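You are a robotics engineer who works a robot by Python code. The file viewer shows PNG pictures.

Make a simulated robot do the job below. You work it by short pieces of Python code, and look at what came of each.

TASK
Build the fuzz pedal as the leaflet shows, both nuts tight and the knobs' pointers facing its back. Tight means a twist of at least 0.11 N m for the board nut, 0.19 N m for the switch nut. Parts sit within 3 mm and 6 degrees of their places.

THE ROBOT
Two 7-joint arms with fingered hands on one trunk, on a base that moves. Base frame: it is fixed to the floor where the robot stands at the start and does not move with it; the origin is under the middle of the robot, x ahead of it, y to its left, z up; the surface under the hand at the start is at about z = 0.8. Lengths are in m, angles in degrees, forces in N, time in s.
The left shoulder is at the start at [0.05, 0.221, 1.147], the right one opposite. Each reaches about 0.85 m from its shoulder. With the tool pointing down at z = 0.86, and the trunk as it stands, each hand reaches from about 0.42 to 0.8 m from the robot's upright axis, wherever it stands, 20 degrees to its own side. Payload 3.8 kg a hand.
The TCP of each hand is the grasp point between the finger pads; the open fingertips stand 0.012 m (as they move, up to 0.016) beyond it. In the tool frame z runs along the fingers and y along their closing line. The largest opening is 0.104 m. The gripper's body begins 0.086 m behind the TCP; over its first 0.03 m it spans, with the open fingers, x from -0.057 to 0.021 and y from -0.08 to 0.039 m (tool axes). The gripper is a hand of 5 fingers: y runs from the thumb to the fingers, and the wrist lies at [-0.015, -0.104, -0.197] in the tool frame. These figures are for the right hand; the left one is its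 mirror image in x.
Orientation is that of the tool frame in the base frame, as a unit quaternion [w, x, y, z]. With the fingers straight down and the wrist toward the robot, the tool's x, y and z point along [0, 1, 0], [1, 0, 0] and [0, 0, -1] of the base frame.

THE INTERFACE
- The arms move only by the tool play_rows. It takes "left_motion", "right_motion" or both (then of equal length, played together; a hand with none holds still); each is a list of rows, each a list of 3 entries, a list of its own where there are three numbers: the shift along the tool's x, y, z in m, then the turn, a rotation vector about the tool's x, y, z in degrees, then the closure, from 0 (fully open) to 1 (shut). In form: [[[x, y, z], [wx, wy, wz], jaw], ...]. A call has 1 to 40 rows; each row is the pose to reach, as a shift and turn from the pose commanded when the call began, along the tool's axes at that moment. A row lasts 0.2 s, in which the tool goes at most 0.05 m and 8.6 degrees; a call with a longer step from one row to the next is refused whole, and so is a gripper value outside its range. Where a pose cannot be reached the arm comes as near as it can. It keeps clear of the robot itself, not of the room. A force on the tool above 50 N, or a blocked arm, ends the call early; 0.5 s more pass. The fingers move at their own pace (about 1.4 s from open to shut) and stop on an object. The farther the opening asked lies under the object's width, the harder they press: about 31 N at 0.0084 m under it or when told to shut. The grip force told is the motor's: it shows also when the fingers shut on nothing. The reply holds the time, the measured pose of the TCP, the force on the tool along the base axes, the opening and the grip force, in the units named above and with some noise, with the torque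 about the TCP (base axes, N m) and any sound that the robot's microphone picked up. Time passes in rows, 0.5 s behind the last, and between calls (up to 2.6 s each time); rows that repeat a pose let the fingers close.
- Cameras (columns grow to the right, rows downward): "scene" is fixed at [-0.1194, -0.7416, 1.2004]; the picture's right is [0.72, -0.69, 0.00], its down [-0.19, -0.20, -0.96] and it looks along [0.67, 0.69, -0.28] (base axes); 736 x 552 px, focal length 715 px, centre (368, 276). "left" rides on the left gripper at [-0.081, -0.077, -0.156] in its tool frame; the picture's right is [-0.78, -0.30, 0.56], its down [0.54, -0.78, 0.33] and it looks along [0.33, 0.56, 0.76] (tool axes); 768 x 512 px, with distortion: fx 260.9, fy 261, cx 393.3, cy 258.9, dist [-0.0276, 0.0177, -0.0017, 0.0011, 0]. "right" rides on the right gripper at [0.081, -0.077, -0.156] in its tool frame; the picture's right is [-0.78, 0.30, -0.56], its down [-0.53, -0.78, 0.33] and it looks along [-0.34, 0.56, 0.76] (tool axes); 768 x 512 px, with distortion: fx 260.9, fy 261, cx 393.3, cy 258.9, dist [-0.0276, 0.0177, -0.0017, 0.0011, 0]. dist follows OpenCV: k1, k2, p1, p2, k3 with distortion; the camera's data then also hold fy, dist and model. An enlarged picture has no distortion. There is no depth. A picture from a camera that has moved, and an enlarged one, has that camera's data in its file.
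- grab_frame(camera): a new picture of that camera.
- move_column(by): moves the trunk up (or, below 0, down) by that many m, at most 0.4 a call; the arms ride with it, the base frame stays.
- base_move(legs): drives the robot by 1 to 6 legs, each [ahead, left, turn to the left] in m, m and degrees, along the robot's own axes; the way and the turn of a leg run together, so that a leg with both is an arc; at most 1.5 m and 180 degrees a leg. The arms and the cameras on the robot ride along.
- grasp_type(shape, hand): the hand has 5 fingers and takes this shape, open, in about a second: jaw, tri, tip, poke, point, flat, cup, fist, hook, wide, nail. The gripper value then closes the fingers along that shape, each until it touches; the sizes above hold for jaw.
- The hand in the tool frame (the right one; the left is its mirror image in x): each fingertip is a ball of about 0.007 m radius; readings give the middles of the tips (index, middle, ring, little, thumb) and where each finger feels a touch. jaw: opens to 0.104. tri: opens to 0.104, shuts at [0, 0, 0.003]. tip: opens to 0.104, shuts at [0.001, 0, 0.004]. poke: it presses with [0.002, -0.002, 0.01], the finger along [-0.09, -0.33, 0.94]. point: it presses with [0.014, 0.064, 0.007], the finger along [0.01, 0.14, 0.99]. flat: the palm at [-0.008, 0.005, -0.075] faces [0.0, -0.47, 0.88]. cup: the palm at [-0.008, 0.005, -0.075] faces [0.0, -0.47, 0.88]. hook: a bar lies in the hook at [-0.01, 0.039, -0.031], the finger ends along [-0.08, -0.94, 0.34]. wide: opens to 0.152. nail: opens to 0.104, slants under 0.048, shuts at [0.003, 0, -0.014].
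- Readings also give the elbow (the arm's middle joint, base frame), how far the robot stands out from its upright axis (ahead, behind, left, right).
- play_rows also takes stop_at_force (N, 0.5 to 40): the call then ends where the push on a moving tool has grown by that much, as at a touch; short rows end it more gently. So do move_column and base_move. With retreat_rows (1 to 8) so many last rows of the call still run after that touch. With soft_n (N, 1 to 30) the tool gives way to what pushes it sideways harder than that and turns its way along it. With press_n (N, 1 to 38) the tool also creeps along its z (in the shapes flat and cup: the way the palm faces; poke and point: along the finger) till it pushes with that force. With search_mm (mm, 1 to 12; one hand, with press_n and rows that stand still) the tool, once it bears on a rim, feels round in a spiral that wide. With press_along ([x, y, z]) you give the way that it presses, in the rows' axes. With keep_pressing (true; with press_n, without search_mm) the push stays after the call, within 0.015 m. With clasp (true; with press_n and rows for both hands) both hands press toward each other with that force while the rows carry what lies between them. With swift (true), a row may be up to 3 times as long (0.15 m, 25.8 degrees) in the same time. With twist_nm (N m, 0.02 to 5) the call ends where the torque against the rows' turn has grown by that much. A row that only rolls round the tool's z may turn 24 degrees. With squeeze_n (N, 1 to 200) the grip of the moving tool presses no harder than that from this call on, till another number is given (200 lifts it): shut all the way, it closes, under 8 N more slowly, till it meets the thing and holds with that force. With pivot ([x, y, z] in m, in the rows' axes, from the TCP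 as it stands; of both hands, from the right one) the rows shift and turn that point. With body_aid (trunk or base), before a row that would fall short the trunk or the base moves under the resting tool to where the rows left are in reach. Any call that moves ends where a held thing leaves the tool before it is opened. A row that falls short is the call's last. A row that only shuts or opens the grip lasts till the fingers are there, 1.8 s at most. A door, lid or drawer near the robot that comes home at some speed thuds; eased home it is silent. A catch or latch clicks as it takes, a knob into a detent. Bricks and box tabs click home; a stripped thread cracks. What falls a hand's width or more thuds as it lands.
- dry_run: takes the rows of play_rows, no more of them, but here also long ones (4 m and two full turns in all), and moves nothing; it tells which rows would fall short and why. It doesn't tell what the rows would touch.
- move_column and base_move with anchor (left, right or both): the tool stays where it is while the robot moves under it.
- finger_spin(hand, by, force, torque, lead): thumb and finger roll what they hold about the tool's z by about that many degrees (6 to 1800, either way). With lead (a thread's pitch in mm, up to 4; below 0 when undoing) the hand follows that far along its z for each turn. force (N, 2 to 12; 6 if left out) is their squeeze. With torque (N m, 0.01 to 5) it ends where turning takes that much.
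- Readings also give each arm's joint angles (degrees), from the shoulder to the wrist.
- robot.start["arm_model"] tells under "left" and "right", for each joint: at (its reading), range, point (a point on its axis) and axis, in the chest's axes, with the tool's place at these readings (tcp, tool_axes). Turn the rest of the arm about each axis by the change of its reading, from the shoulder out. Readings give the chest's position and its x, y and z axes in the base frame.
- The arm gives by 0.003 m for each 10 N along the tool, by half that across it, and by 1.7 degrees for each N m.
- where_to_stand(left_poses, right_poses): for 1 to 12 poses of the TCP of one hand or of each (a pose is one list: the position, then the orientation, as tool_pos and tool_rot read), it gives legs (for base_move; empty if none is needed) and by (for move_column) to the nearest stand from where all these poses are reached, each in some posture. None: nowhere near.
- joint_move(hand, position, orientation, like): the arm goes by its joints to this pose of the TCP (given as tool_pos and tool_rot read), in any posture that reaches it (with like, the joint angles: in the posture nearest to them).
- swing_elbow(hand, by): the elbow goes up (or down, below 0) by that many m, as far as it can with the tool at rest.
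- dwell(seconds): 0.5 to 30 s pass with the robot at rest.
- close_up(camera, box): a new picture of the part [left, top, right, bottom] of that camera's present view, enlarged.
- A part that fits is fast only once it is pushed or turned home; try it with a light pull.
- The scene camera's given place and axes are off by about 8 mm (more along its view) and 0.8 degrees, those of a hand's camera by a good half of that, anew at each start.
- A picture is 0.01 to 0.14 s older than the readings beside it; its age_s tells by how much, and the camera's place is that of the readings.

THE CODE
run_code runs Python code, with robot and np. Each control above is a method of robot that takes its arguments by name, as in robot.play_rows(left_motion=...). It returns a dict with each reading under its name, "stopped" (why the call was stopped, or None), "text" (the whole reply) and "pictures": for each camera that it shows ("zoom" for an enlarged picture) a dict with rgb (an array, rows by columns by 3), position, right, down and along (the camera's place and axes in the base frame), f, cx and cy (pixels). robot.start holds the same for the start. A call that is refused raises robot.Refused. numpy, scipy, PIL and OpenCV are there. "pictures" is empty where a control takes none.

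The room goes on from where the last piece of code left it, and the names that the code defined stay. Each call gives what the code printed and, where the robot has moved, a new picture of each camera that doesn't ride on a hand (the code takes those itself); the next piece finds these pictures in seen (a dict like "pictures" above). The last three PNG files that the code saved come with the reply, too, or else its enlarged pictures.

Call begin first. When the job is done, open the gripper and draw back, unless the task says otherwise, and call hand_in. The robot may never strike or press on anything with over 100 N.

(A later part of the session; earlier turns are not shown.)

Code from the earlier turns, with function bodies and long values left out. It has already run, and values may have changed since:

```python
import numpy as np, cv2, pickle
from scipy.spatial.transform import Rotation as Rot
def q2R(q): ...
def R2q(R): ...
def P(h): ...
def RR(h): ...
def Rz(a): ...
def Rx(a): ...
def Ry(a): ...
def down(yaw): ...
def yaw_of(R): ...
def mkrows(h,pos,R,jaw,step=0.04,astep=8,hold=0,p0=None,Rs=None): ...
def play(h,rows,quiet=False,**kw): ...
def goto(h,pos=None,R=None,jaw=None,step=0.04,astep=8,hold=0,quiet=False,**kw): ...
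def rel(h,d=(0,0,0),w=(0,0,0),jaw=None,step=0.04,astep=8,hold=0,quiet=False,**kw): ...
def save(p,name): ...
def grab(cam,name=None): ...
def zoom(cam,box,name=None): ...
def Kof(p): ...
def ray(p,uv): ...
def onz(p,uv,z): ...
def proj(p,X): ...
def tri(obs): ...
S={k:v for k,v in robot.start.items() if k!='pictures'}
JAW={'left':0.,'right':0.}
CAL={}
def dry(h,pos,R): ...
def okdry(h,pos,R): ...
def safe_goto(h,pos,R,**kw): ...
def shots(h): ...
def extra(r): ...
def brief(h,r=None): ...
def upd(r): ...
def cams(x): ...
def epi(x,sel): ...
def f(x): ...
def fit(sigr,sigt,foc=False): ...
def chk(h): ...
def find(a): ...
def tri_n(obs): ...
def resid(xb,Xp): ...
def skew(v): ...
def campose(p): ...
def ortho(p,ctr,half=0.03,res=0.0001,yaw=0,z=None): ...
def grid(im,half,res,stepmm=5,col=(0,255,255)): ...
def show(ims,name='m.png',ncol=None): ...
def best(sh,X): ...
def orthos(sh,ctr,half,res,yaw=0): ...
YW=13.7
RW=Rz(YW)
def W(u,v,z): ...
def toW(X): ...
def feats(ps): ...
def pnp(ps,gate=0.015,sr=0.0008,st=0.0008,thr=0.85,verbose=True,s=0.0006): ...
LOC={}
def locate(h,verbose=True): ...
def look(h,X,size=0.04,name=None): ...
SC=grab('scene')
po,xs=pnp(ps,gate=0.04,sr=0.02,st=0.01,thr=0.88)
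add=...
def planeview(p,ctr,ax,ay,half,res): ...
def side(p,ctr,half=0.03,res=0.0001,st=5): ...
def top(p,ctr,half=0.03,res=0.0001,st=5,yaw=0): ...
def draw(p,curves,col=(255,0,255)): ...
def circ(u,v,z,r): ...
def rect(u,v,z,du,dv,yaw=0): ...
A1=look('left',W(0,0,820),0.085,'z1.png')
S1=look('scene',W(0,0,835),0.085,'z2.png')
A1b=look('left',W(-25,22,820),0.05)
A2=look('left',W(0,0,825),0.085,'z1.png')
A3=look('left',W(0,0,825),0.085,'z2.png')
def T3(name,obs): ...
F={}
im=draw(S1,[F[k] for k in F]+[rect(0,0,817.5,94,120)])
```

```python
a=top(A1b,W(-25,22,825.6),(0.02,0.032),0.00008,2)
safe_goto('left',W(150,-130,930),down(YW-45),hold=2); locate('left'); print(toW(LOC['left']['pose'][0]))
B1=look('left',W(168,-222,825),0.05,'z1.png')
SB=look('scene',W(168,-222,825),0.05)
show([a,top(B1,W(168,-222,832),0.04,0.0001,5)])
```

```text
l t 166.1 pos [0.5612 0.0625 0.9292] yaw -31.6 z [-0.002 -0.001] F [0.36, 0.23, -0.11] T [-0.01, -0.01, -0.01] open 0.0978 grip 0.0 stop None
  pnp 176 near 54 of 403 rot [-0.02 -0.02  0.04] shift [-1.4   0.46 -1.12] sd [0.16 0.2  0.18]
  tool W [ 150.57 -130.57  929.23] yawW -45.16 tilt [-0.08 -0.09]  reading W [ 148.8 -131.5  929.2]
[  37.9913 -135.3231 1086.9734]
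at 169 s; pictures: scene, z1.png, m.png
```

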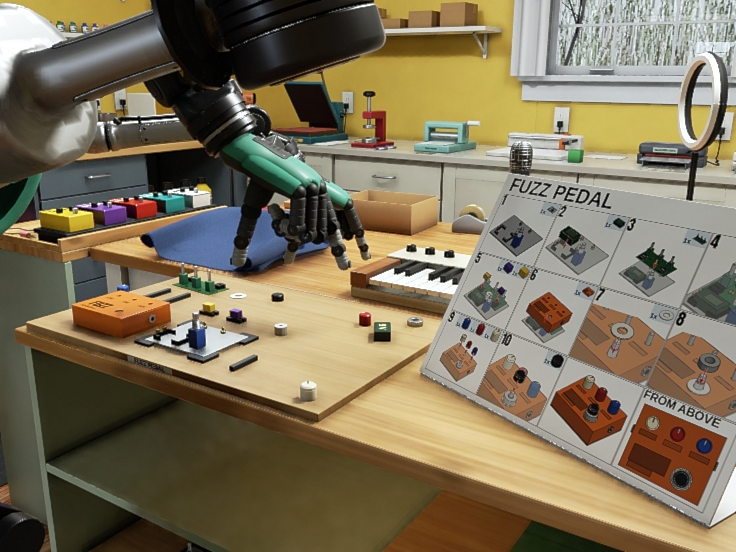

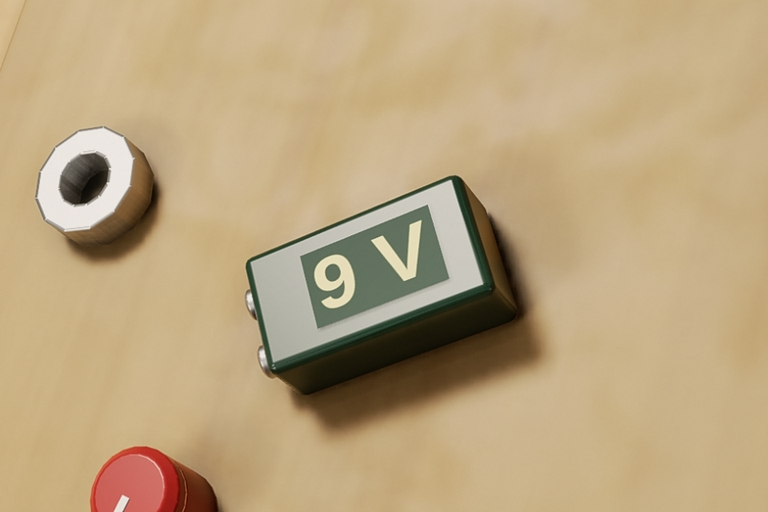

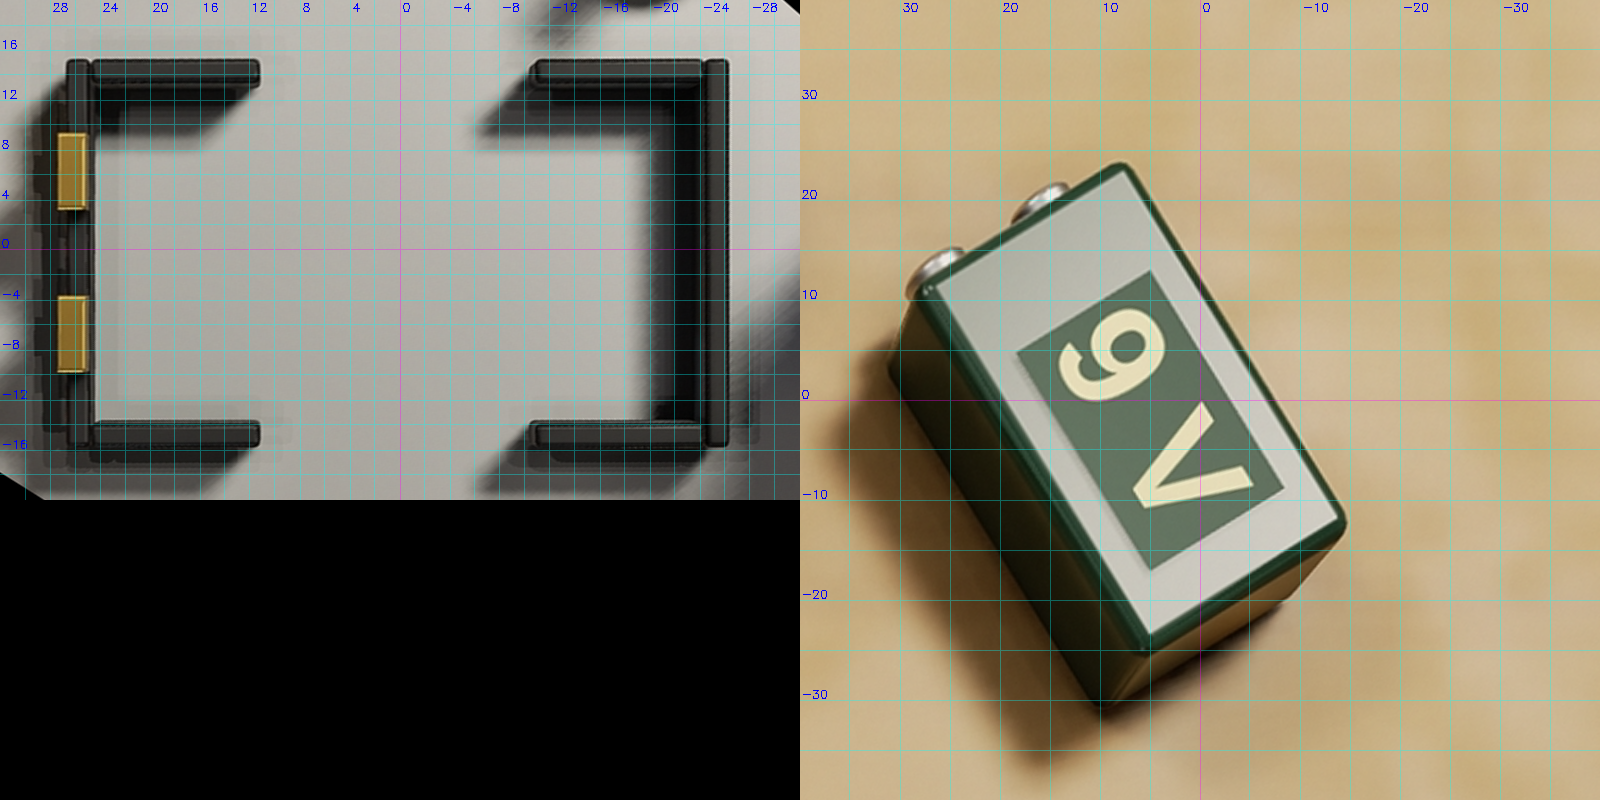

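```python
ims=[]
for z in [831,832,833]:
    a=ortho(B1,W(167,-215,z),0.03,0.00012,YW+31.5); b=ortho(SB,W(167,-215,z),0.03,0.00012,YW+31.5)
    ims.append(grid(cv2.addWeighted(a,0.5,b,0.5,0),0.03,0.00012,5))
ims.append(side(SB,W(167,-215,824),0.03,0.00012,2))
ims.append(top(B1,W(167,-215,832),0.03,0.00012,2,31.5))
ims.append(top(B1,W(167,-215,823.5),0.03,0.00012,2,31.5))
show(ims,ncol=3)
```

```text
at 169 s; pictures: m.png
```

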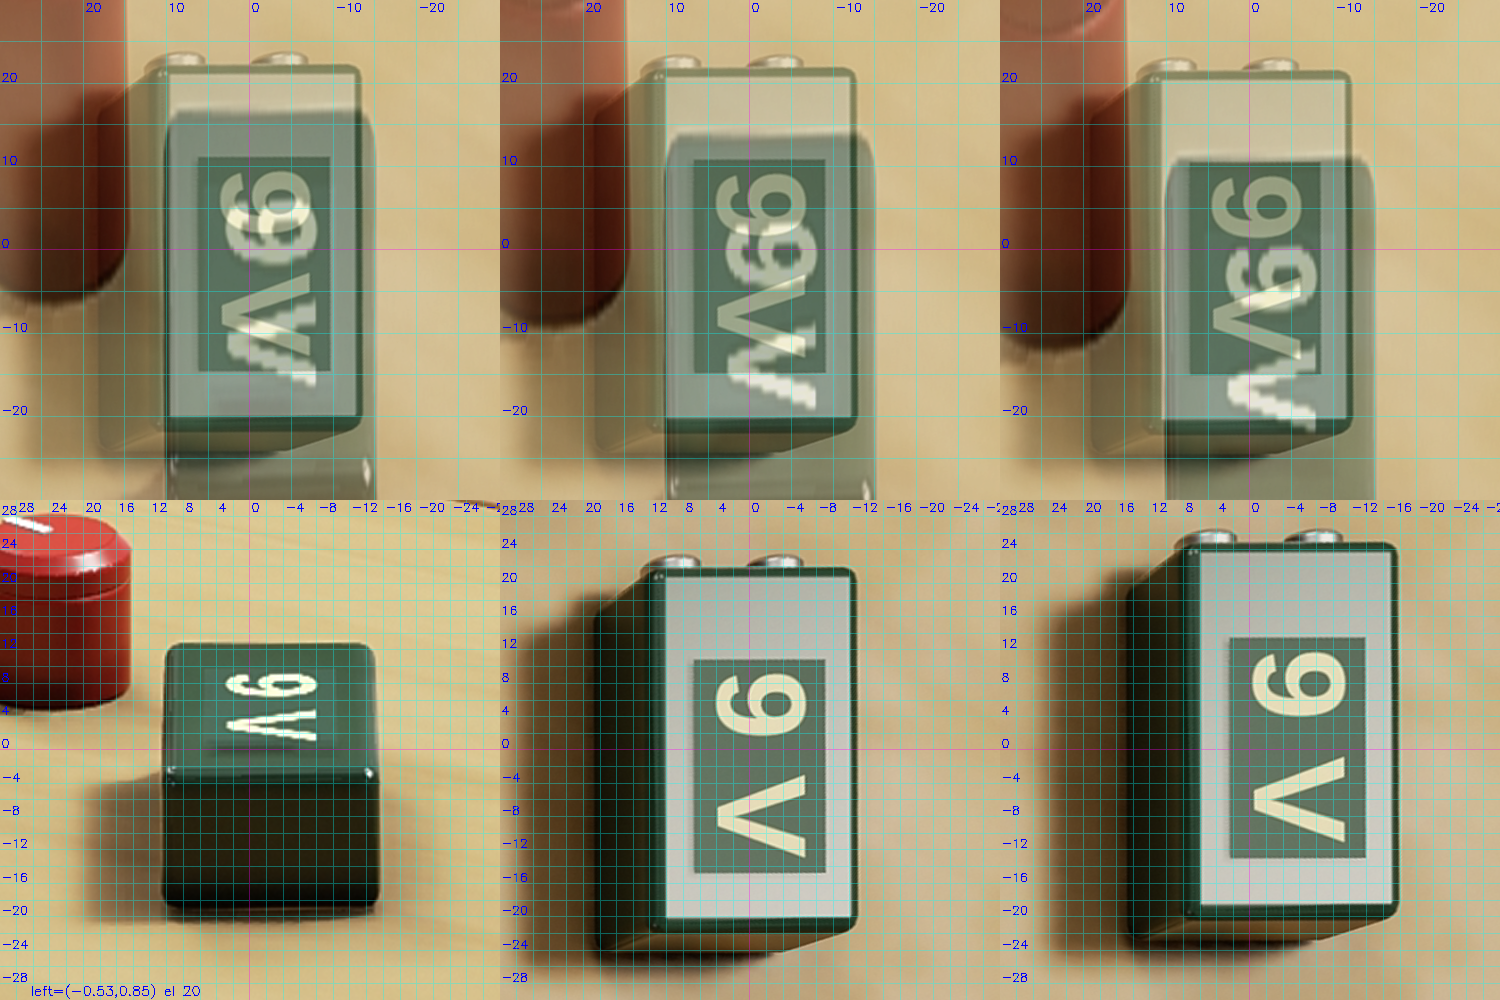

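```python
add=r'''
def DW(yw): return down(YW+yw)
def jawfor(o): return float(np.clip(1-o/104.,0,1))
def step_to(h,pos,R,jaw=None,hold=1,quiet=True,**kw):
    """move from the camera-located pose (must be fresh) to pos,R"""
    L=LOC[h]; jaw=JAW[h] if jaw is None else jaw
    rows=mkrows(h,pos,R,jaw,kw.pop('step',0.04),kw.pop('astep',8),hold,p0=L['p'],Rs=L['R'])
    return play(h,rows,quiet=quiet,**kw)
def servo(h,pos,R,tol=0.0003,atol=0.25,n=4,jaw=None,verbose=False,**kw):
    for i in range(n+1):
        if LOC.get(h,{}).get('t')!=S['t']: locate(h,verbose=verbose)
        L=LOC[h]; e=np.linalg.norm(L['p']-pos); a=np.degrees(Rot.from_matrix(L['R'].T@R).magnitude())
        if (e<tol and a<atol) or i==n: break
        r=step_to(h,pos,R,jaw=jaw,**kw)
        if r['stopped']: print('STOPPED',r['stopped']); locate(h); break
    where(h)
def where(h):
    L=LOC[h]; print(h[0],'W',toW(L['p']).round(2),'yawW %.2f'%(yaw_of(L['R'])-YW),'tilt',np.degrees(RW.T@L['R'][:,2])[:2].round(2),'read',toW(P(h)).round(1),'F',np.round(RW.T@np.array(S.get(h+'_mean force') or S[h+'_ft_force']),1),'open',S[h+'_opening'],'grip',S[h+'_gripper_force'])
def tips(h):
    L=LOC[h]; t=np.array(S[h+'_fingertips']); X=L['p']+t@L['R'].T
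    print('  index',toW(X[0]).round(1),'middle',toW(X[1]).round(1),'thumb',toW(X[4]).round(1),'mid',toW((X[0]+X[4])/2).round(1),{k:v for k,v in S.items() if 'touch' in k and k.startswith(h)})
    return X
'''
exec(add); open('lib.py','a').write(add)
safe_goto('right',W(-80,-400,1020),DW(0))
safe_goto('left',W(167,-216,885),DW(-58.8),jaw=jawfor(46),hold=2); locate('left'); tips('left')
B2=look('left',W(167,-216,825),0.05,'z1.png')
ims=[]
for z in [829.5,830.5,831.5]:
    a=ortho(B1,W(167,-215,z),0.03,0.00012,YW+31.2); b=ortho(B2,W(167,-215,z),0.03,0.00012,YW+31.2)
    ims.append(grid(cv2.addWeighted(a,0.5,b,0.5,0),0.03,0.00012,5))
show(ims); print(toW(LOC['left']['pose'][0]))
```

```text
r t 173.7 pos [ 0.4012 -0.2534  1.0201] yaw 13.5 z [-0.008  0.006] F [-0.3, 0.1, 0.5] T [0.03, 0.01, 0.0] open 0.0965 grip 0.1 stop None
NOT OK left hand would fall short: row 2, 3 (row 2: joint 2 at its end (1 is at the shoulder); short by 0.017 m and 2.0 degrees; the last pose is in reach with the trunk moved by -0.15 m; with body_aid the robot looks for a place from which the rows are in reach)
  pnp 178 near 54 of 412 rot [-0.02 -0.02  0.04] shift [-1.48  0.4  -1.12] sd [0.16 0.2  0.19]
  tool W [ 150.5  -130.71  929.29] yawW -45.15 tilt [-0.1  -0.09]  reading W [ 149.8 -130.3  930.9]
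  index [ 191.4 -172.1  927.3] middle [ 154.5 -121.8  976.6] thumb [108.8 -88.5 927.6] mid [ 150.1 -130.3  927.4] {}
[  37.9739 -135.4891 1087.0748]
at 177 s; pictures: scene, z1.png, m.png
```

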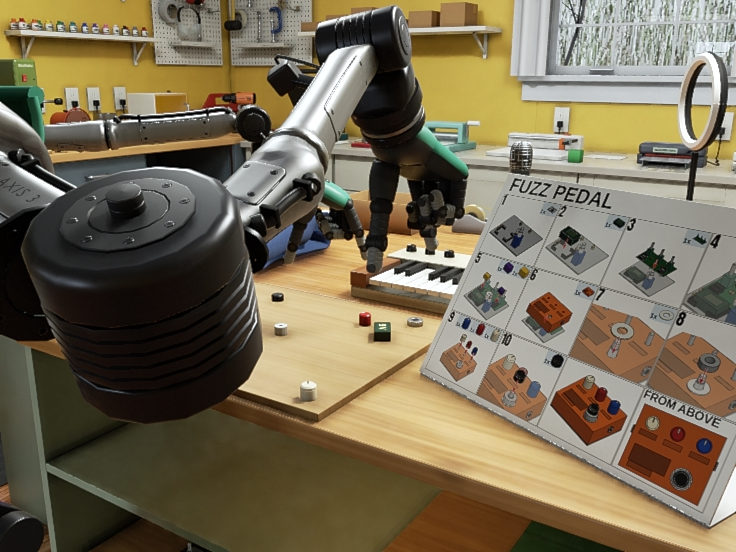

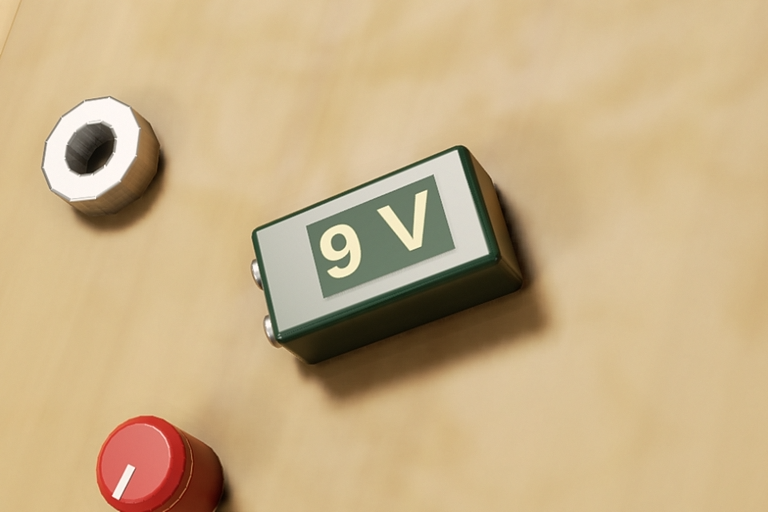

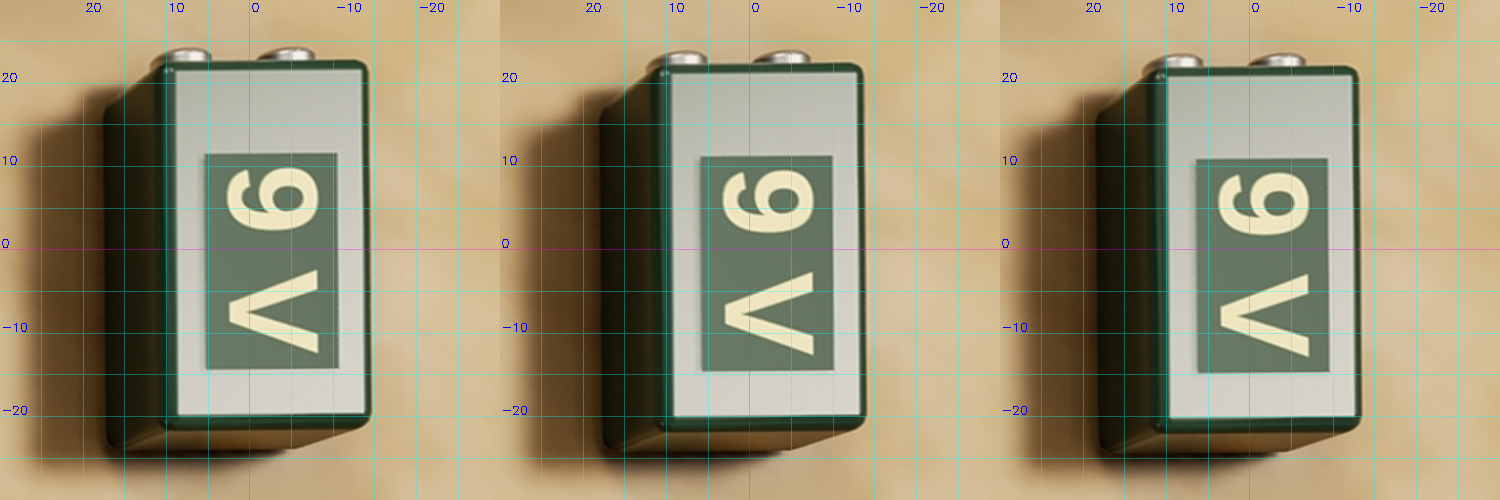

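```python
safe_goto('left',W(40,230,980),DW(-10))
print(S['right_joint angles'],S['right_elbow'])
safe_goto('right',W(60,-230,980),DW(-30))
r=safe_goto('right',W(167,-216,890),DW(-58.8),jaw=jawfor(46),hold=2); locate('right'); tips('right')
print(S['right_joint angles'],S['right_elbow'])
B2=look('right',W(167,-216,825),0.05,'z1.png')
ims=[]
for z in [829.5,830.5,831.5]:
    a=ortho(B1,W(167,-215,z),0.03,0.00012,YW+31.2); b=ortho(B2,W(167,-215,z),0.03,0.00012,YW+31.2)
    ims.append(grid(cv2.addWeighted(a,0.5,b,0.5,0),0.03,0.00012,5))
show(ims); print(toW(LOC['right']['pose'][0]))
```

```text
l t 181.3 pos [0.3703 0.3881 0.9789] yaw 3.7 z [-0.001  0.001] F [-0.1, 0.1, 0.1] T [0.04, -0.01, -0.02] open 0.0978 grip 0.1 stop None
[147.3, 109.5, -119.7, 125.3, -103.2, 78.0, -161.0] [0.0488, -0.4457, 1.0834]
r t 183.2 pos [ 0.5007 -0.0539  0.9797] yaw -16.4 z [0. 0.] F [0.5, 0.7, 0.2] T [-0.03, 0.02, -0.03] open 0.0965 grip 0.1 stop None
r t 185.5 pos [ 0.5985 -0.0152  0.8904] yaw -45.0 z [0.006 0.   ] F [0.34, -0.12, -0.04] T [0.02, 0.0, -0.01] open 0.0462 grip 0.1 stop None
  pnp 47 near 41 of 238 rot [-0.    0.    0.02] shift [-0.17 -0.28  0.25] sd [0.22 0.21 0.2 ]
  tool W [ 165.48 -215.42  891.4 ] yawW -58.69 tilt [ 0.34 -0.22]  reading W [ 166.6 -215.8  890.4]
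  index [ 181.2 -241.4  887.4] middle [ 155.5 -216.4  938. ] thumb [ 149.7 -189.6  888.2] mid [ 165.4 -215.5  887.8] {}
[108.0, 24.0, -119.9, 67.1, -107.8, 77.6, -73.2] [0.3073, -0.1889, 1.1791]
[ 190.4731 -107.6004 1047.0453]
at 188 s; pictures: scene, z1.png, m.png
```

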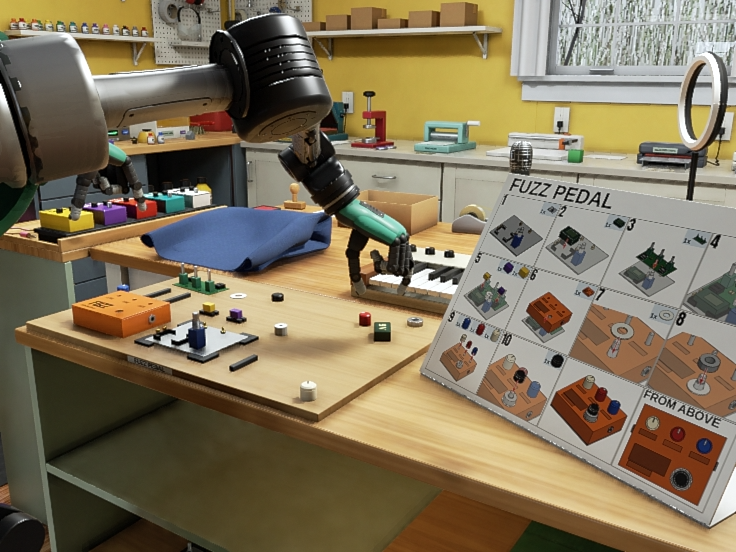

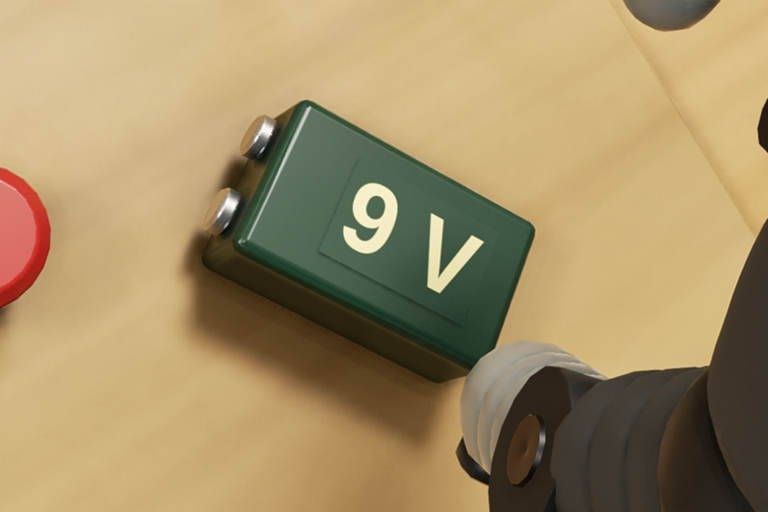

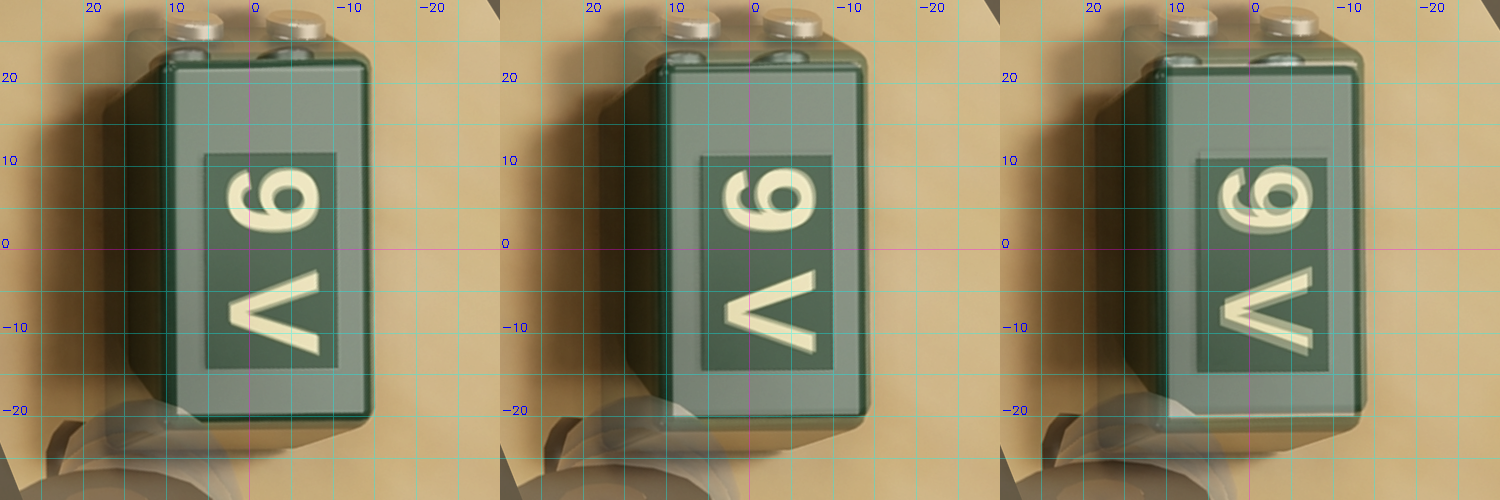

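```python
servo('right',W(169.0,-215.8,850),DW(-58.1),verbose=True); tips('right')
r=step_to('right',W(169.0,-215.8,827.5),DW(-58.1),stop_at_force=5,hold=2,quiet=False)
locate('right'); tips('right')
p=look('right',W(169,-216,825),0.045,'z1.png'); look('scene',W(169,-216,835),0.06,'z2.png')
```

```text
pnp 18 near 16 of 138 rot [0.01 0.02 0.  ] shift [-0.15 -0.33  0.69] sd [0.41 0.32 0.43]
  tool W [ 169.29 -214.18  850.92] yawW -58.23 tilt [-0.22 -0.01]  reading W [ 169.8 -216.2  850. ]
  pnp 18 near 16 of 137 rot [-0.01  0.    0.01] shift [-0.37 -0.04  0.18] sd [0.27 0.22 0.25]
  tool W [ 168.6  -216.92  849.57] yawW -58.22 tilt [-0.21 -0.1 ]  reading W [ 168.4 -218.   847.7]
  pnp 21 near 20 of 141 rot [ 0.  0. -0.] shift [ 0.04 -0.24 -0.06] sd [0.26 0.22 0.26]
  tool W [ 169.51 -215.91  850.32] yawW -58.26 tilt [0.39 0.17]  reading W [ 171.  -217.6  849.2]
  pnp 13 near 11 of 127 rot [-0.01  0.02  0.01] shift [-1.03 -0.5   0.47] sd [0.29 0.27 0.33]
  tool W [ 169.13 -215.63  849.82] yawW -57.76 tilt [-0.3   0.21]  reading W [ 169.1 -216.   849. ]
r W [ 169.13 -215.63  849.82] yawW -57.76 tilt [-0.3   0.21] read [ 169.1 -216.   849. ] F [-0.3 -0.4  0. ] open 0.0462 grip 0.0
  index [ 185.2 -241.3  845.4] middle [ 159.7 -217.1  896.6] thumb [ 152.9 -190.   847. ] mid [ 169.  -215.7  846.2] {}
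r t 203.0 pos [ 0.6016 -0.0157  0.8264] yaw -44.6 z [0. 0.] F [-0.26, -0.01, 0.1] T [-0.01, 0.02, -0.01] open 0.0462 grip 0.1 stop None
  pnp 15 near 14 of 97 rot [-0.01  0.    0.01] shift [-0.55 -0.18 -0.15] sd [0.28 0.26 0.32]
  tool W [ 168.53 -216.56  826.95] yawW -58.14 tilt [-0.09 -0.02]  reading W [ 169.5 -217.   826.4]
  index [ 184.4 -242.4  822.7] middle [ 158.9 -217.8  873.7] thumb [ 152.4 -190.9  824. ] mid [ 168.4 -216.6  823.3] {}
at 206 s; pictures: scene, z1.png, z2.png
```

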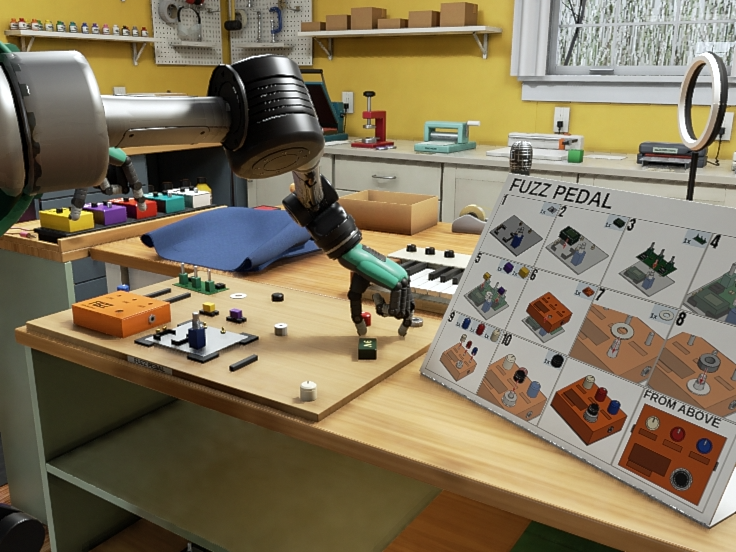

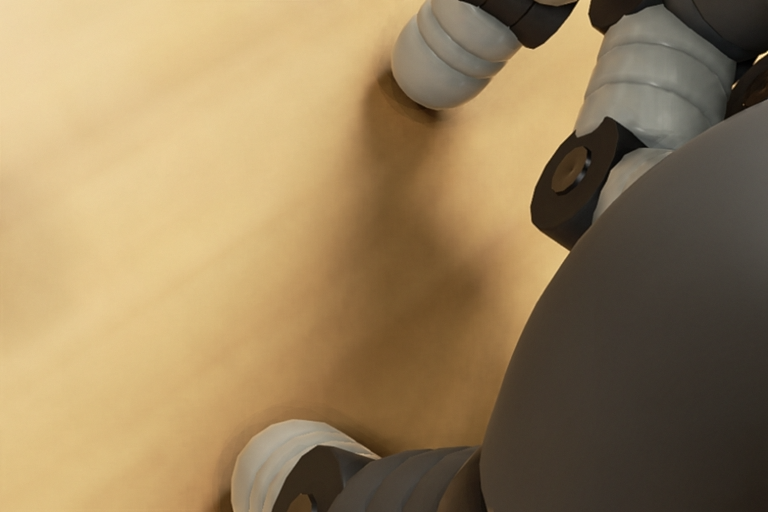

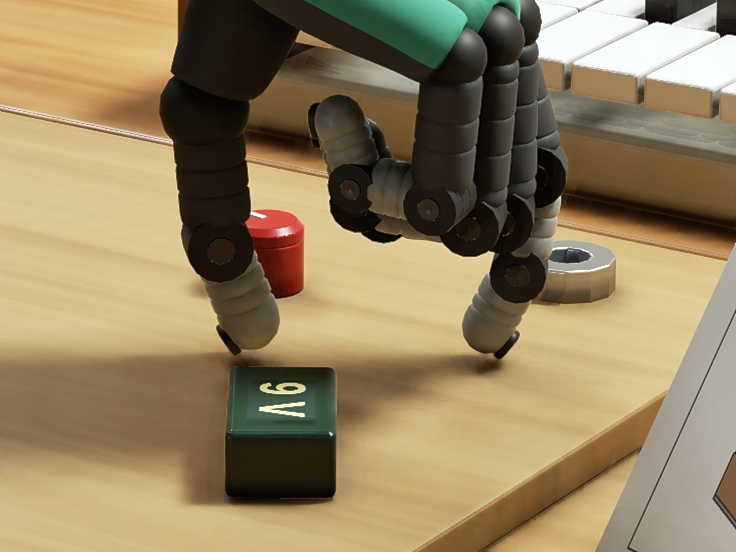

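```python
add=r'''
LOG=globals().get('LOG',[])
def play(h,rows,quiet=False,**kw):
    r=upd(robot.play_rows(**{h+'_motion':rows},**kw)); JAW[h]=rows[-1][2]; LOG.append((h,rows,kw,r['text']))
    if not quiet: brief(h)
    extra(r)
    return r
'''
exec(add); open('lib.py','a').write(add)
print(r['text'])
print(toW(onz(SC,(367,343),0.830)))
rel('right',[0,0,0.065],hold=1)
X=onz(SC,(367,343),0.830); u,v,_=toW(X)
safe_goto('right',W(u,v,892),DW(-58.1),hold=2); locate('right')
B3=look('right',X,0.05,'z1.png')
sh=LOC['right']['sh']; save(sh[0],'right.png')
show([top(B3,W(u,v,830),0.03,0.0001,2,31.9)]); print(u,v)
```

```text
t: 203.0
left_tool_pos: [0.3709, 0.387, 0.9785]
left_tool_rot: [-0.003, 0.685, 0.728, -0.001]
left_ft_force: [-0.3, -0.2, 0.3]
left_mean force: [0.14, -0.41, -0.26]
left_ft_torque: [-0.01, -0.01, -0.03]
left_opening: 0.0978
left_gripper_force: 0.1
left_shape: tip
left_fingertips: [[-0.0002, 0.0582, 0.002], [0.009, -0.0035, -0.0473], [0.0249, -0.0061, -0.0547], [0.0357, -0.0092, -0.0622], [0.0002, -0.0593, 0.0017]]
left_joint angles: [81.6, 63.3, -66.3, 114.4, 63.3, -73.4, 40.1]
left_elbow: [-0.0014, 0.5443, 1.1148]
right_tool_pos: [0.6016, -0.0157, 0.8264]
right_tool_rot: [0.0, 0.923, 0.386, 0.0]
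right_ft_force: [0.4, 1.0, 0.9]
right_mean force: [-0.26, -0.01, 0.1]
right_ft_torque: [-0.01, 0.02, -0.01]
right_opening: 0.0462
right_gripper_force: 0.1
right_shape: tip
right_fingertips: [[-0.0001, 0.0303, 0.0042], [-0.0089, -0.0041, -0.0467], [-0.0254, -0.0073, -0.0552], [-0.0363, -0.0078, -0.0617], [-0.0001, -0.0303, 0.003]]
right_joint angles: [100.7, 21.1, -121.2, 61.1, -110.1, 72.2, -72.0]
right_elbow: [0.3098, -0.1735, 1.1448]
right joints allow a turn about the tool's z of: [30.0, -70.0]
trunk travel left (down, up): [-0.225, 0.232]
robot x, y, heading: [-0.0845, 0.0422, 13.3]
stands out: [0.694, 0.389, 0.559, 0.366]
chest position: [-0.0878, 0.0564, 1.153]
chest axes: [[0.9632, 0.2332, -0.1333], [-0.2371, 0.9714, -0.0138], [0.1263, 0.0449, 0.991]]
[  96.6403 -236.0399  830.    ]
r t 208.8 pos [ 0.6015 -0.0158  0.8898] yaw -44.5 z [ 0.003 -0.001] F [0.4, -0.2, -0.2] T [0.0, 0.0, 0.03] open 0.0462 grip 0.1 stop None
r t 210.1 pos [ 0.5344 -0.0513  0.8936] yaw -44.5 z [ 0.003 -0.001] F [-0.78, -0.04, 0.2] T [-0.01, 0.01, 0.01] open 0.0463 grip 0.0 stop None
  pnp 111 near 87 of 253 rot [0.03 0.01 0.01] shift [ 0.5   0.11 -0.02] sd [0.2  0.16 0.19]
  tool W [  95.6  -234.84  894.58] yawW -58.20 tilt [ 0.1  -0.08]  reading W [  95.8 -235.7  893.6]
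96.64029115354032 -236.03989257580994
at 213 s; pictures: scene, z1.png, right.png, m.png
```

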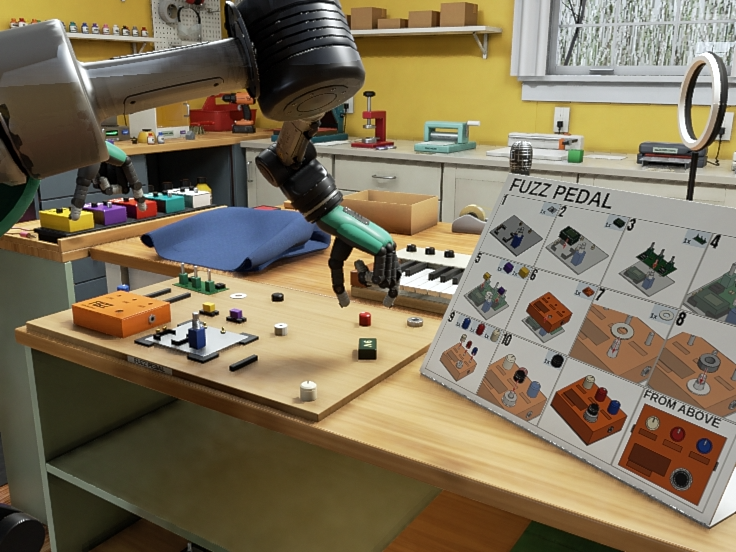

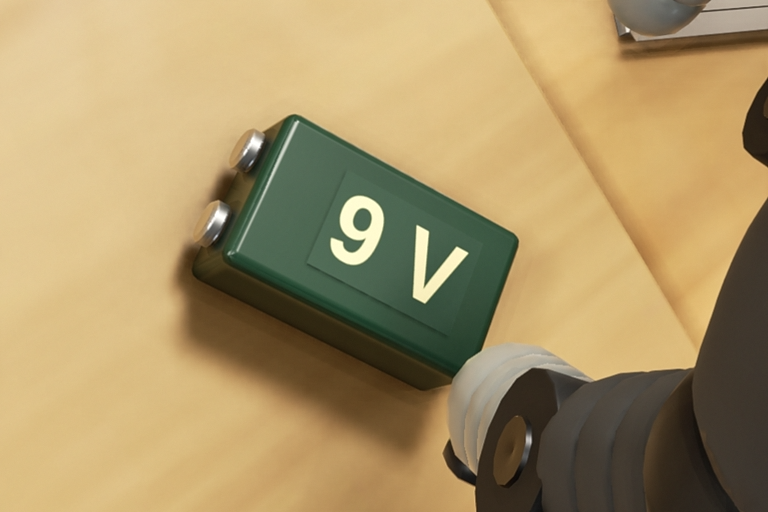

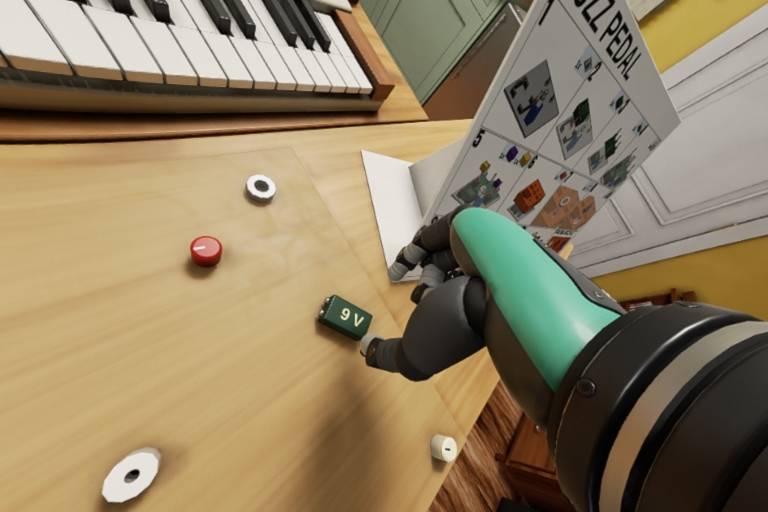

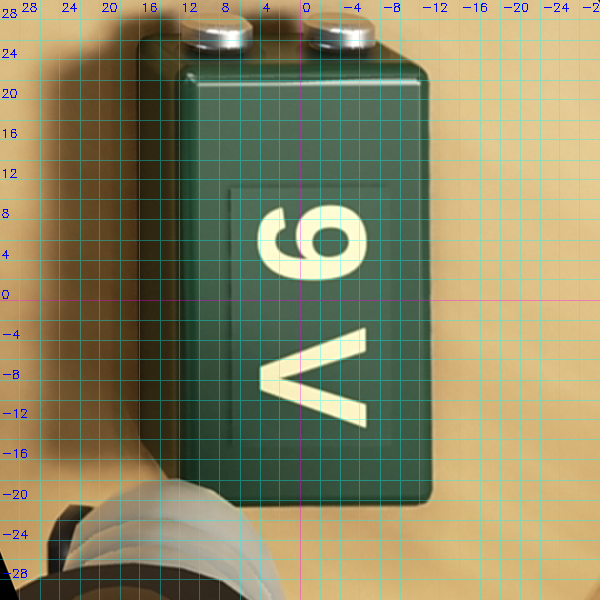

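```python
G=(98.4,-235.3)
step_to('right',W(*G,850),DW(-58.1),hold=2); locate('right')
p=look('right',W(*G,825),0.05); a=top(p,W(*G,830),0.035,0.00014,5,31.9)
r=step_to('right',W(*G,827.8),DW(-58.1),stop_at_force=4,hold=2,quiet=False)
locate('right'); tips('right')
p=look('right',W(*G,825),0.045,'z1.png'); b=top(p,W(*G,830),0.035,0.00014,5,31.9); B4=p
show([a,b])
```

```text
pnp 71 near 58 of 192 rot [-0.   -0.01  0.  ] shift [-0.08  0.27  0.07] sd [0.19 0.18 0.2 ]
  tool W [  99.21 -235.14  849.34] yawW -58.20 tilt [ 0.15 -0.13]  reading W [ 100.7 -236.4  847. ]
r t 219.8 pos [ 0.537  -0.0503  0.8266] yaw -44.1 z [-0.002  0.004] F [0.07, 0.05, -0.55] T [0.0, -0.04, -0.02] open 0.0463 grip 0.1 stop None
  pnp 47 near 41 of 179 rot [0.01 0.01 0.  ] shift [0.06 0.19 0.66] sd [0.23 0.23 0.26]
  tool W [  97.91 -235.3   828.25] yawW -57.71 tilt [-0.14  0.26]  reading W [  98.6 -235.3  826.6]
  index [ 114.  -261.   823.9] middle [  88.3 -236.8  875. ] thumb [  81.6 -209.7  825.4] mid [  97.8 -235.3  824.6] {}
at 222 s; pictures: scene, z1.png, m.png
```

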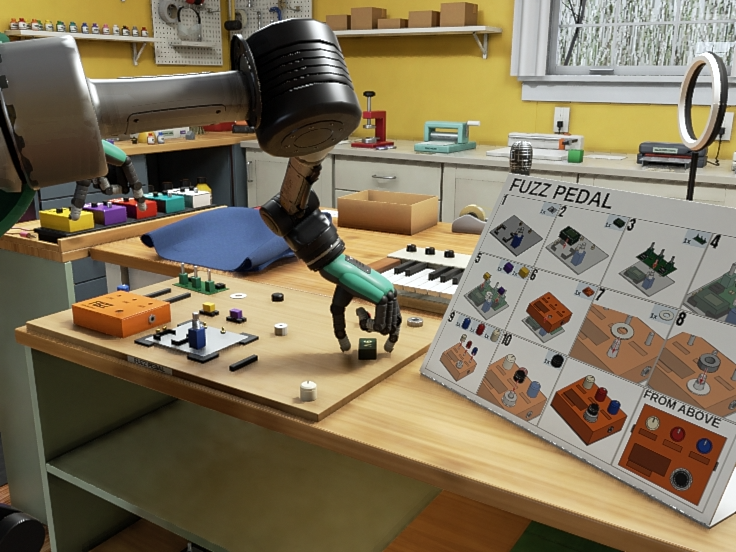

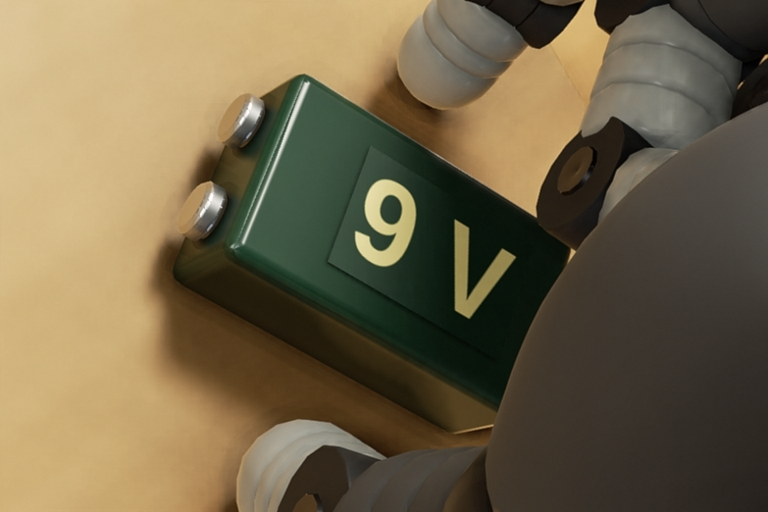

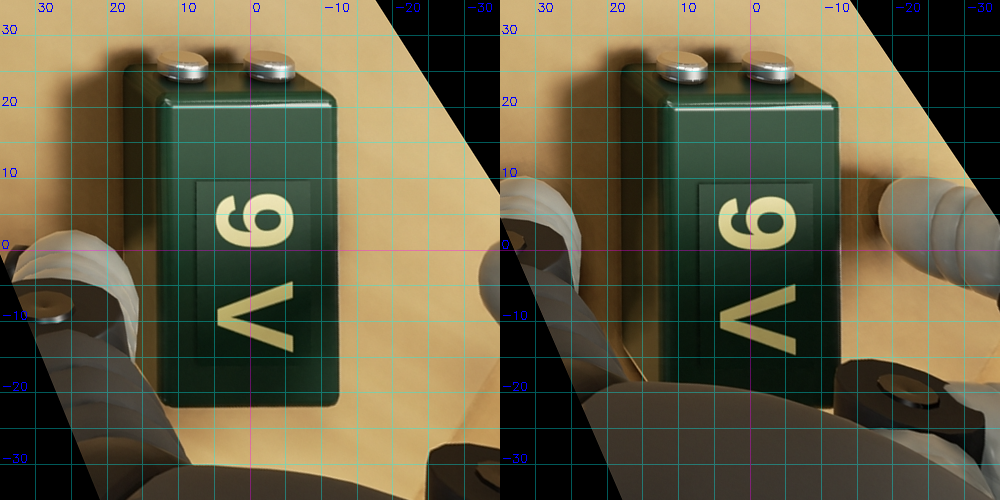

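```python
r=rel('right',jaw=1.0,hold=2,squeeze_n=10); locate('right'); tips('right')
p=look('right',W(*G,825),0.045); a=top(p,W(*G,830),0.035,0.00014,5,31.9)
print([l for l in r['text'].split('\n') if l.startswith('right')])
rel('right',[0,0,0.03],step=0.01,hold=2); locate('right'); tips('right')
p=look('right',LOC['right']['p'],0.045,'z1.png'); b=top(p,LOC['right']['p']+[0,0,0.00175],0.035,0.00014,5,31.9); B5=p
look('scene',W(*G,850),0.06,'z2.png')
show([a,b])
```

```text
r t 226.4 pos [ 0.5371 -0.0502  0.8267] yaw -44.1 z [-0.002  0.006] F [-0.06, -0.01, 0.18] T [-0.01, 0.0, 0.05] open 0.022 grip 9.8 stop None
   > right_touch: [[0.0, 0.013, 0.0036], -, -, -, [-0.0003, -0.0122, 0.0024]]
  pnp 46 near 42 of 173 rot [0.   0.01 0.  ] shift [0.01 0.05 0.57] sd [0.24 0.26 0.28]
  tool W [  97.83 -235.42  828.15] yawW -57.71 tilt [-0.15  0.26]  reading W [  98.7 -235.3  826.7]
  index [ 106.4 -249.9  823.8] middle [  88.3 -237.2  881.1] thumb [  87.7 -219.3  825.3] mid [  97.  -234.6  824.5] {'right_touch': [[0.0, 0.013, 0.0036], None, None, None, [-0.0003, -0.0122, 0.0024]]}
['right_tool_pos: [0.5371, -0.0502, 0.8267]', 'right_tool_rot: [-0.003, 0.921, 0.39, 0.0]', 'right_ft_force: [-0.9, 0.3, -0.6]', 'right_mean force: [-0.06, -0.01, 0.18]', 'right_ft_torque: [-0.01, 0.0, 0.05]', 'right_opening: 0.022', 'right_gripper_force: 9.8', 'right_shape: tip', 'right_fingertips: [[-0.0005, 0.0168, 0.0043], [-0.009, -0.0039, -0.0529], [-0.0251, -0.0072, -0.0609], [-0.0355, -0.0072, -0.0662], [0.0, -0.019, 0.003]]', 'right_touch: [[0.0, 0.013, 0.0036], -, -, -, [-0.0003, -0.0122, 0.0024]]', 'right_joint angles: [107.6, 33.9, -125.4, 86.5, -114.9, 74.7, -60.8]', 'right_elbow: [0.2994, -0.2398, 1.1724]', "right joints allow a turn about the tool's z of: [80.0, -70.0]"]
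r t 230.3 pos [ 0.5375 -0.0514  0.857 ] yaw -44.1 z [-0.002  0.006] F [-0.28, -0.48, -0.18] T [0.02, -0.04, 0.0] open 0.022 grip 10.1 stop None
   > right_touch: [[-0.0001, 0.0131, 0.0041], -, -, -, [0.0003, -0.0133, 0.0039]]
  pnp 78 near 67 of 190 rot [-0.    0.03  0.01] shift [-0.04  0.22  0.96] sd [0.19 0.19 0.18]
  tool W [  97.78 -235.09  857.71] yawW -57.71 tilt [-0.06  0.25]  reading W [  98.8 -236.5  857. ]
  index [ 106.3 -249.5  853.3] middle [  89.8 -237.7  915.6] thumb [  87.6 -219.   854.8] mid [  97.  -234.3  854.1] {'right_touch': [[-0.0001, 0.0131, 0.0041], None, None, None, [0.0003, -0.0133, 0.0039]]}
at 234 s; pictures: scene, z1.png, z2.png, m.png
```

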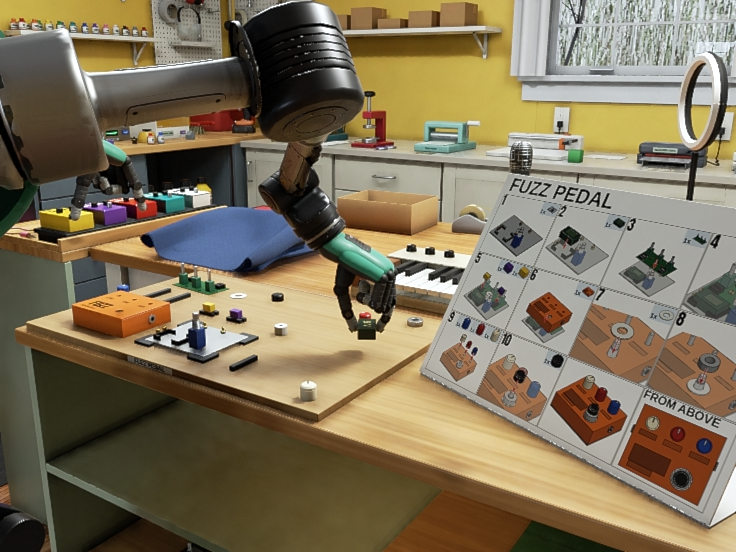

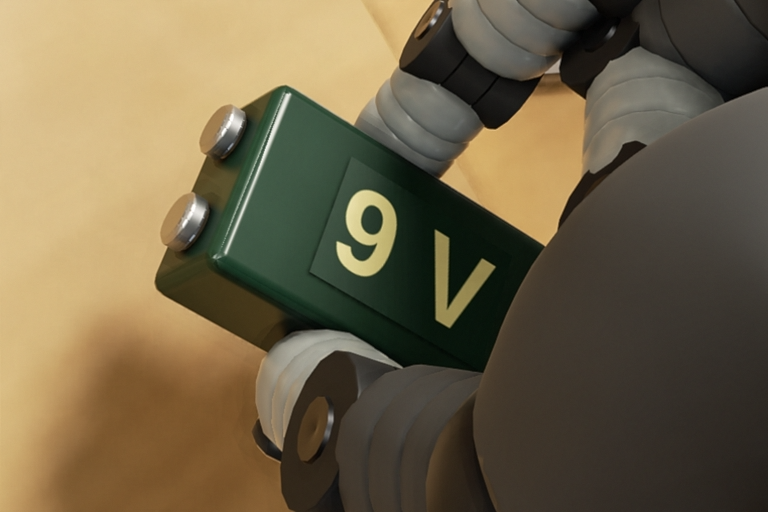

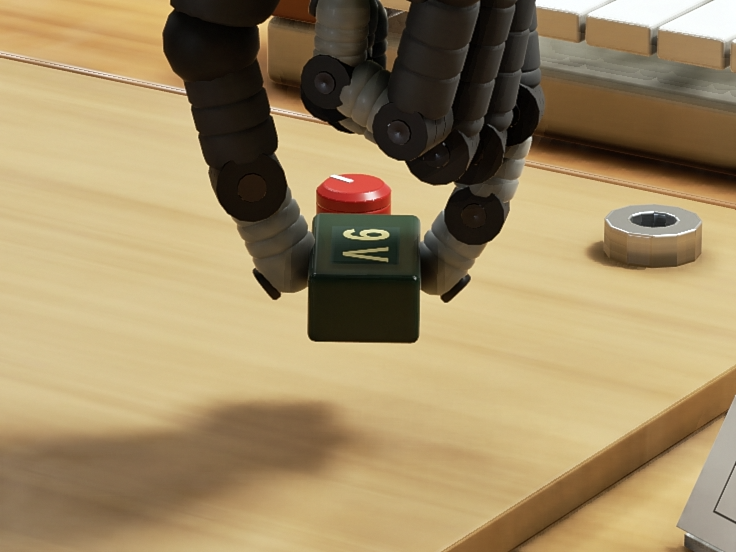

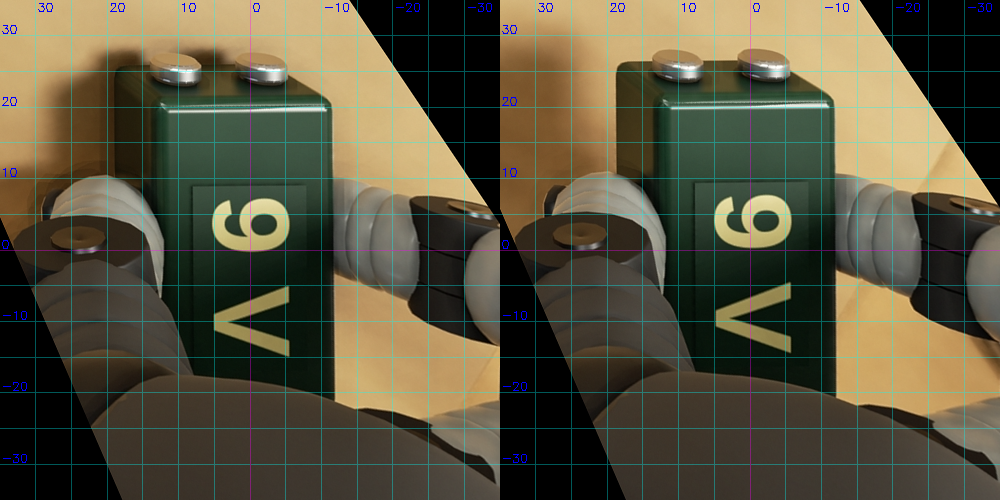

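```python
rel('right',[0,0,0.06],step=0.02,quiet=True)
safe_goto('right',W(-24.9,21.0,915),DW(0),step=0.025,astep=6)
safe_goto('right',W(-24.9,21.0,855),DW(0),step=0.015,stop_at_force=4,hold=2)
servo('right',W(-24.9,21.0,845),DW(0),verbose=True,n=3); tips('right')
p=look('right',W(-25,22,830),0.045); L=LOC['right']; zt=toW(L['p'])[2]
b=top(p,L['p']+[0,0,0.00175],0.035,0.00014,5,90)
s=look('scene',W(-25,22,840),0.06)
cur=[rect(-25.3,22.15,825.6,27,49)]
show([draw(p,cur)],'z1.png'); show([draw(s,cur)],'z2.png'); show([b])
```

```text
> right_touch: [[-0.0001, 0.0127, 0.0038], -, -, -, [0.0001, -0.013, 0.0025]]
r t 239.8 pos [0.3571 0.171  0.9142] yaw 13.6 z [-0.003  0.002] F [0.0, -0.8, -0.8] T [-0.01, -0.02, 0.01] open 0.022 grip 9.6 stop None
   > right_touch: [[-0.0002, 0.013, 0.0036], -, -, -, [0.0003, -0.0138, 0.0036]]
r t 243.6 pos [0.3564 0.1687 0.8565] yaw 13.6 z [-0.002  0.001] F [0.26, -0.1, -0.4] T [0.02, 0.02, -0.02] open 0.022 grip 9.5 stop None
   > right_touch: [[0.0, 0.0133, 0.0041], -, -, -, [0.0001, -0.0129, 0.0031]]
  pnp 286 near 69 of 608 rot [ 0.05  0.04 -0.1 ] shift [ 0.23 -0.63  0.87] sd [0.11 0.08 0.12]
  tool W [-25.85  20.08 857.54] yawW -0.07 tilt [-0.13  0.11]  reading W [-25.   20.2 856.5]
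   > right_touch: [[0.0006, 0.013, 0.0042], -, -, -, [0.0006, -0.0135, 0.0033]]
  pnp 262 near 55 of 578 rot [-0.04 -0.08 -0.07] shift [ 0.38 -0.71  1.59] sd [0.12 0.09 0.14]
  tool W [-25.22  20.81 844.81] yawW -0.07 tilt [ 0.2  -0.38]  reading W [-24.8  21.2 844. ]
   > right_touch: [[-0.0004, 0.0126, 0.0037], -, -, -, [0.0001, -0.0136, 0.0033]]
  pnp 253 near 62 of 577 rot [-0.01  0.    0.03] shift [-0.94 -0.96 -0.55] sd [0.11 0.08 0.12]
  tool W [-24.52  20.83 845.44] yawW -0.07 tilt [-0.02 -0.01]  reading W [-23.9  20.9 845.1]
   > right_touch: [[-0.0003, 0.0133, 0.0043], -, -, -, [-0.0003, -0.0126, 0.0023]]
  pnp 265 near 60 of 576 rot [-0.01  0.06  0.02] shift [ 0.46 -1.05  0.79] sd [0.11 0.09 0.14]
  tool W [-24.42  21.25 844.27] yawW -0.07 tilt [-0.02 -0.  ]  reading W [-23.8  20.4 843. ]
r W [-24.42  21.25 844.27] yawW -0.07 tilt [-0.02 -0.  ] read [-23.8  20.4 843. ] F [ 0.4  0.8 -0.7] open 0.0231 grip 9.4
  index [ -7.6  20.7 840. ] middle [-26.7  13.2 902.2] thumb [-43.2  22.9 842.2] mid [-25.4  21.8 841.1] {'right_touch': [[-0.0003, 0.0133, 0.0043], None, None, None, [-0.0003, -0.0126, 0.0023]]}
at 257 s; pictures: scene, z1.png, z2.png, m.png
```

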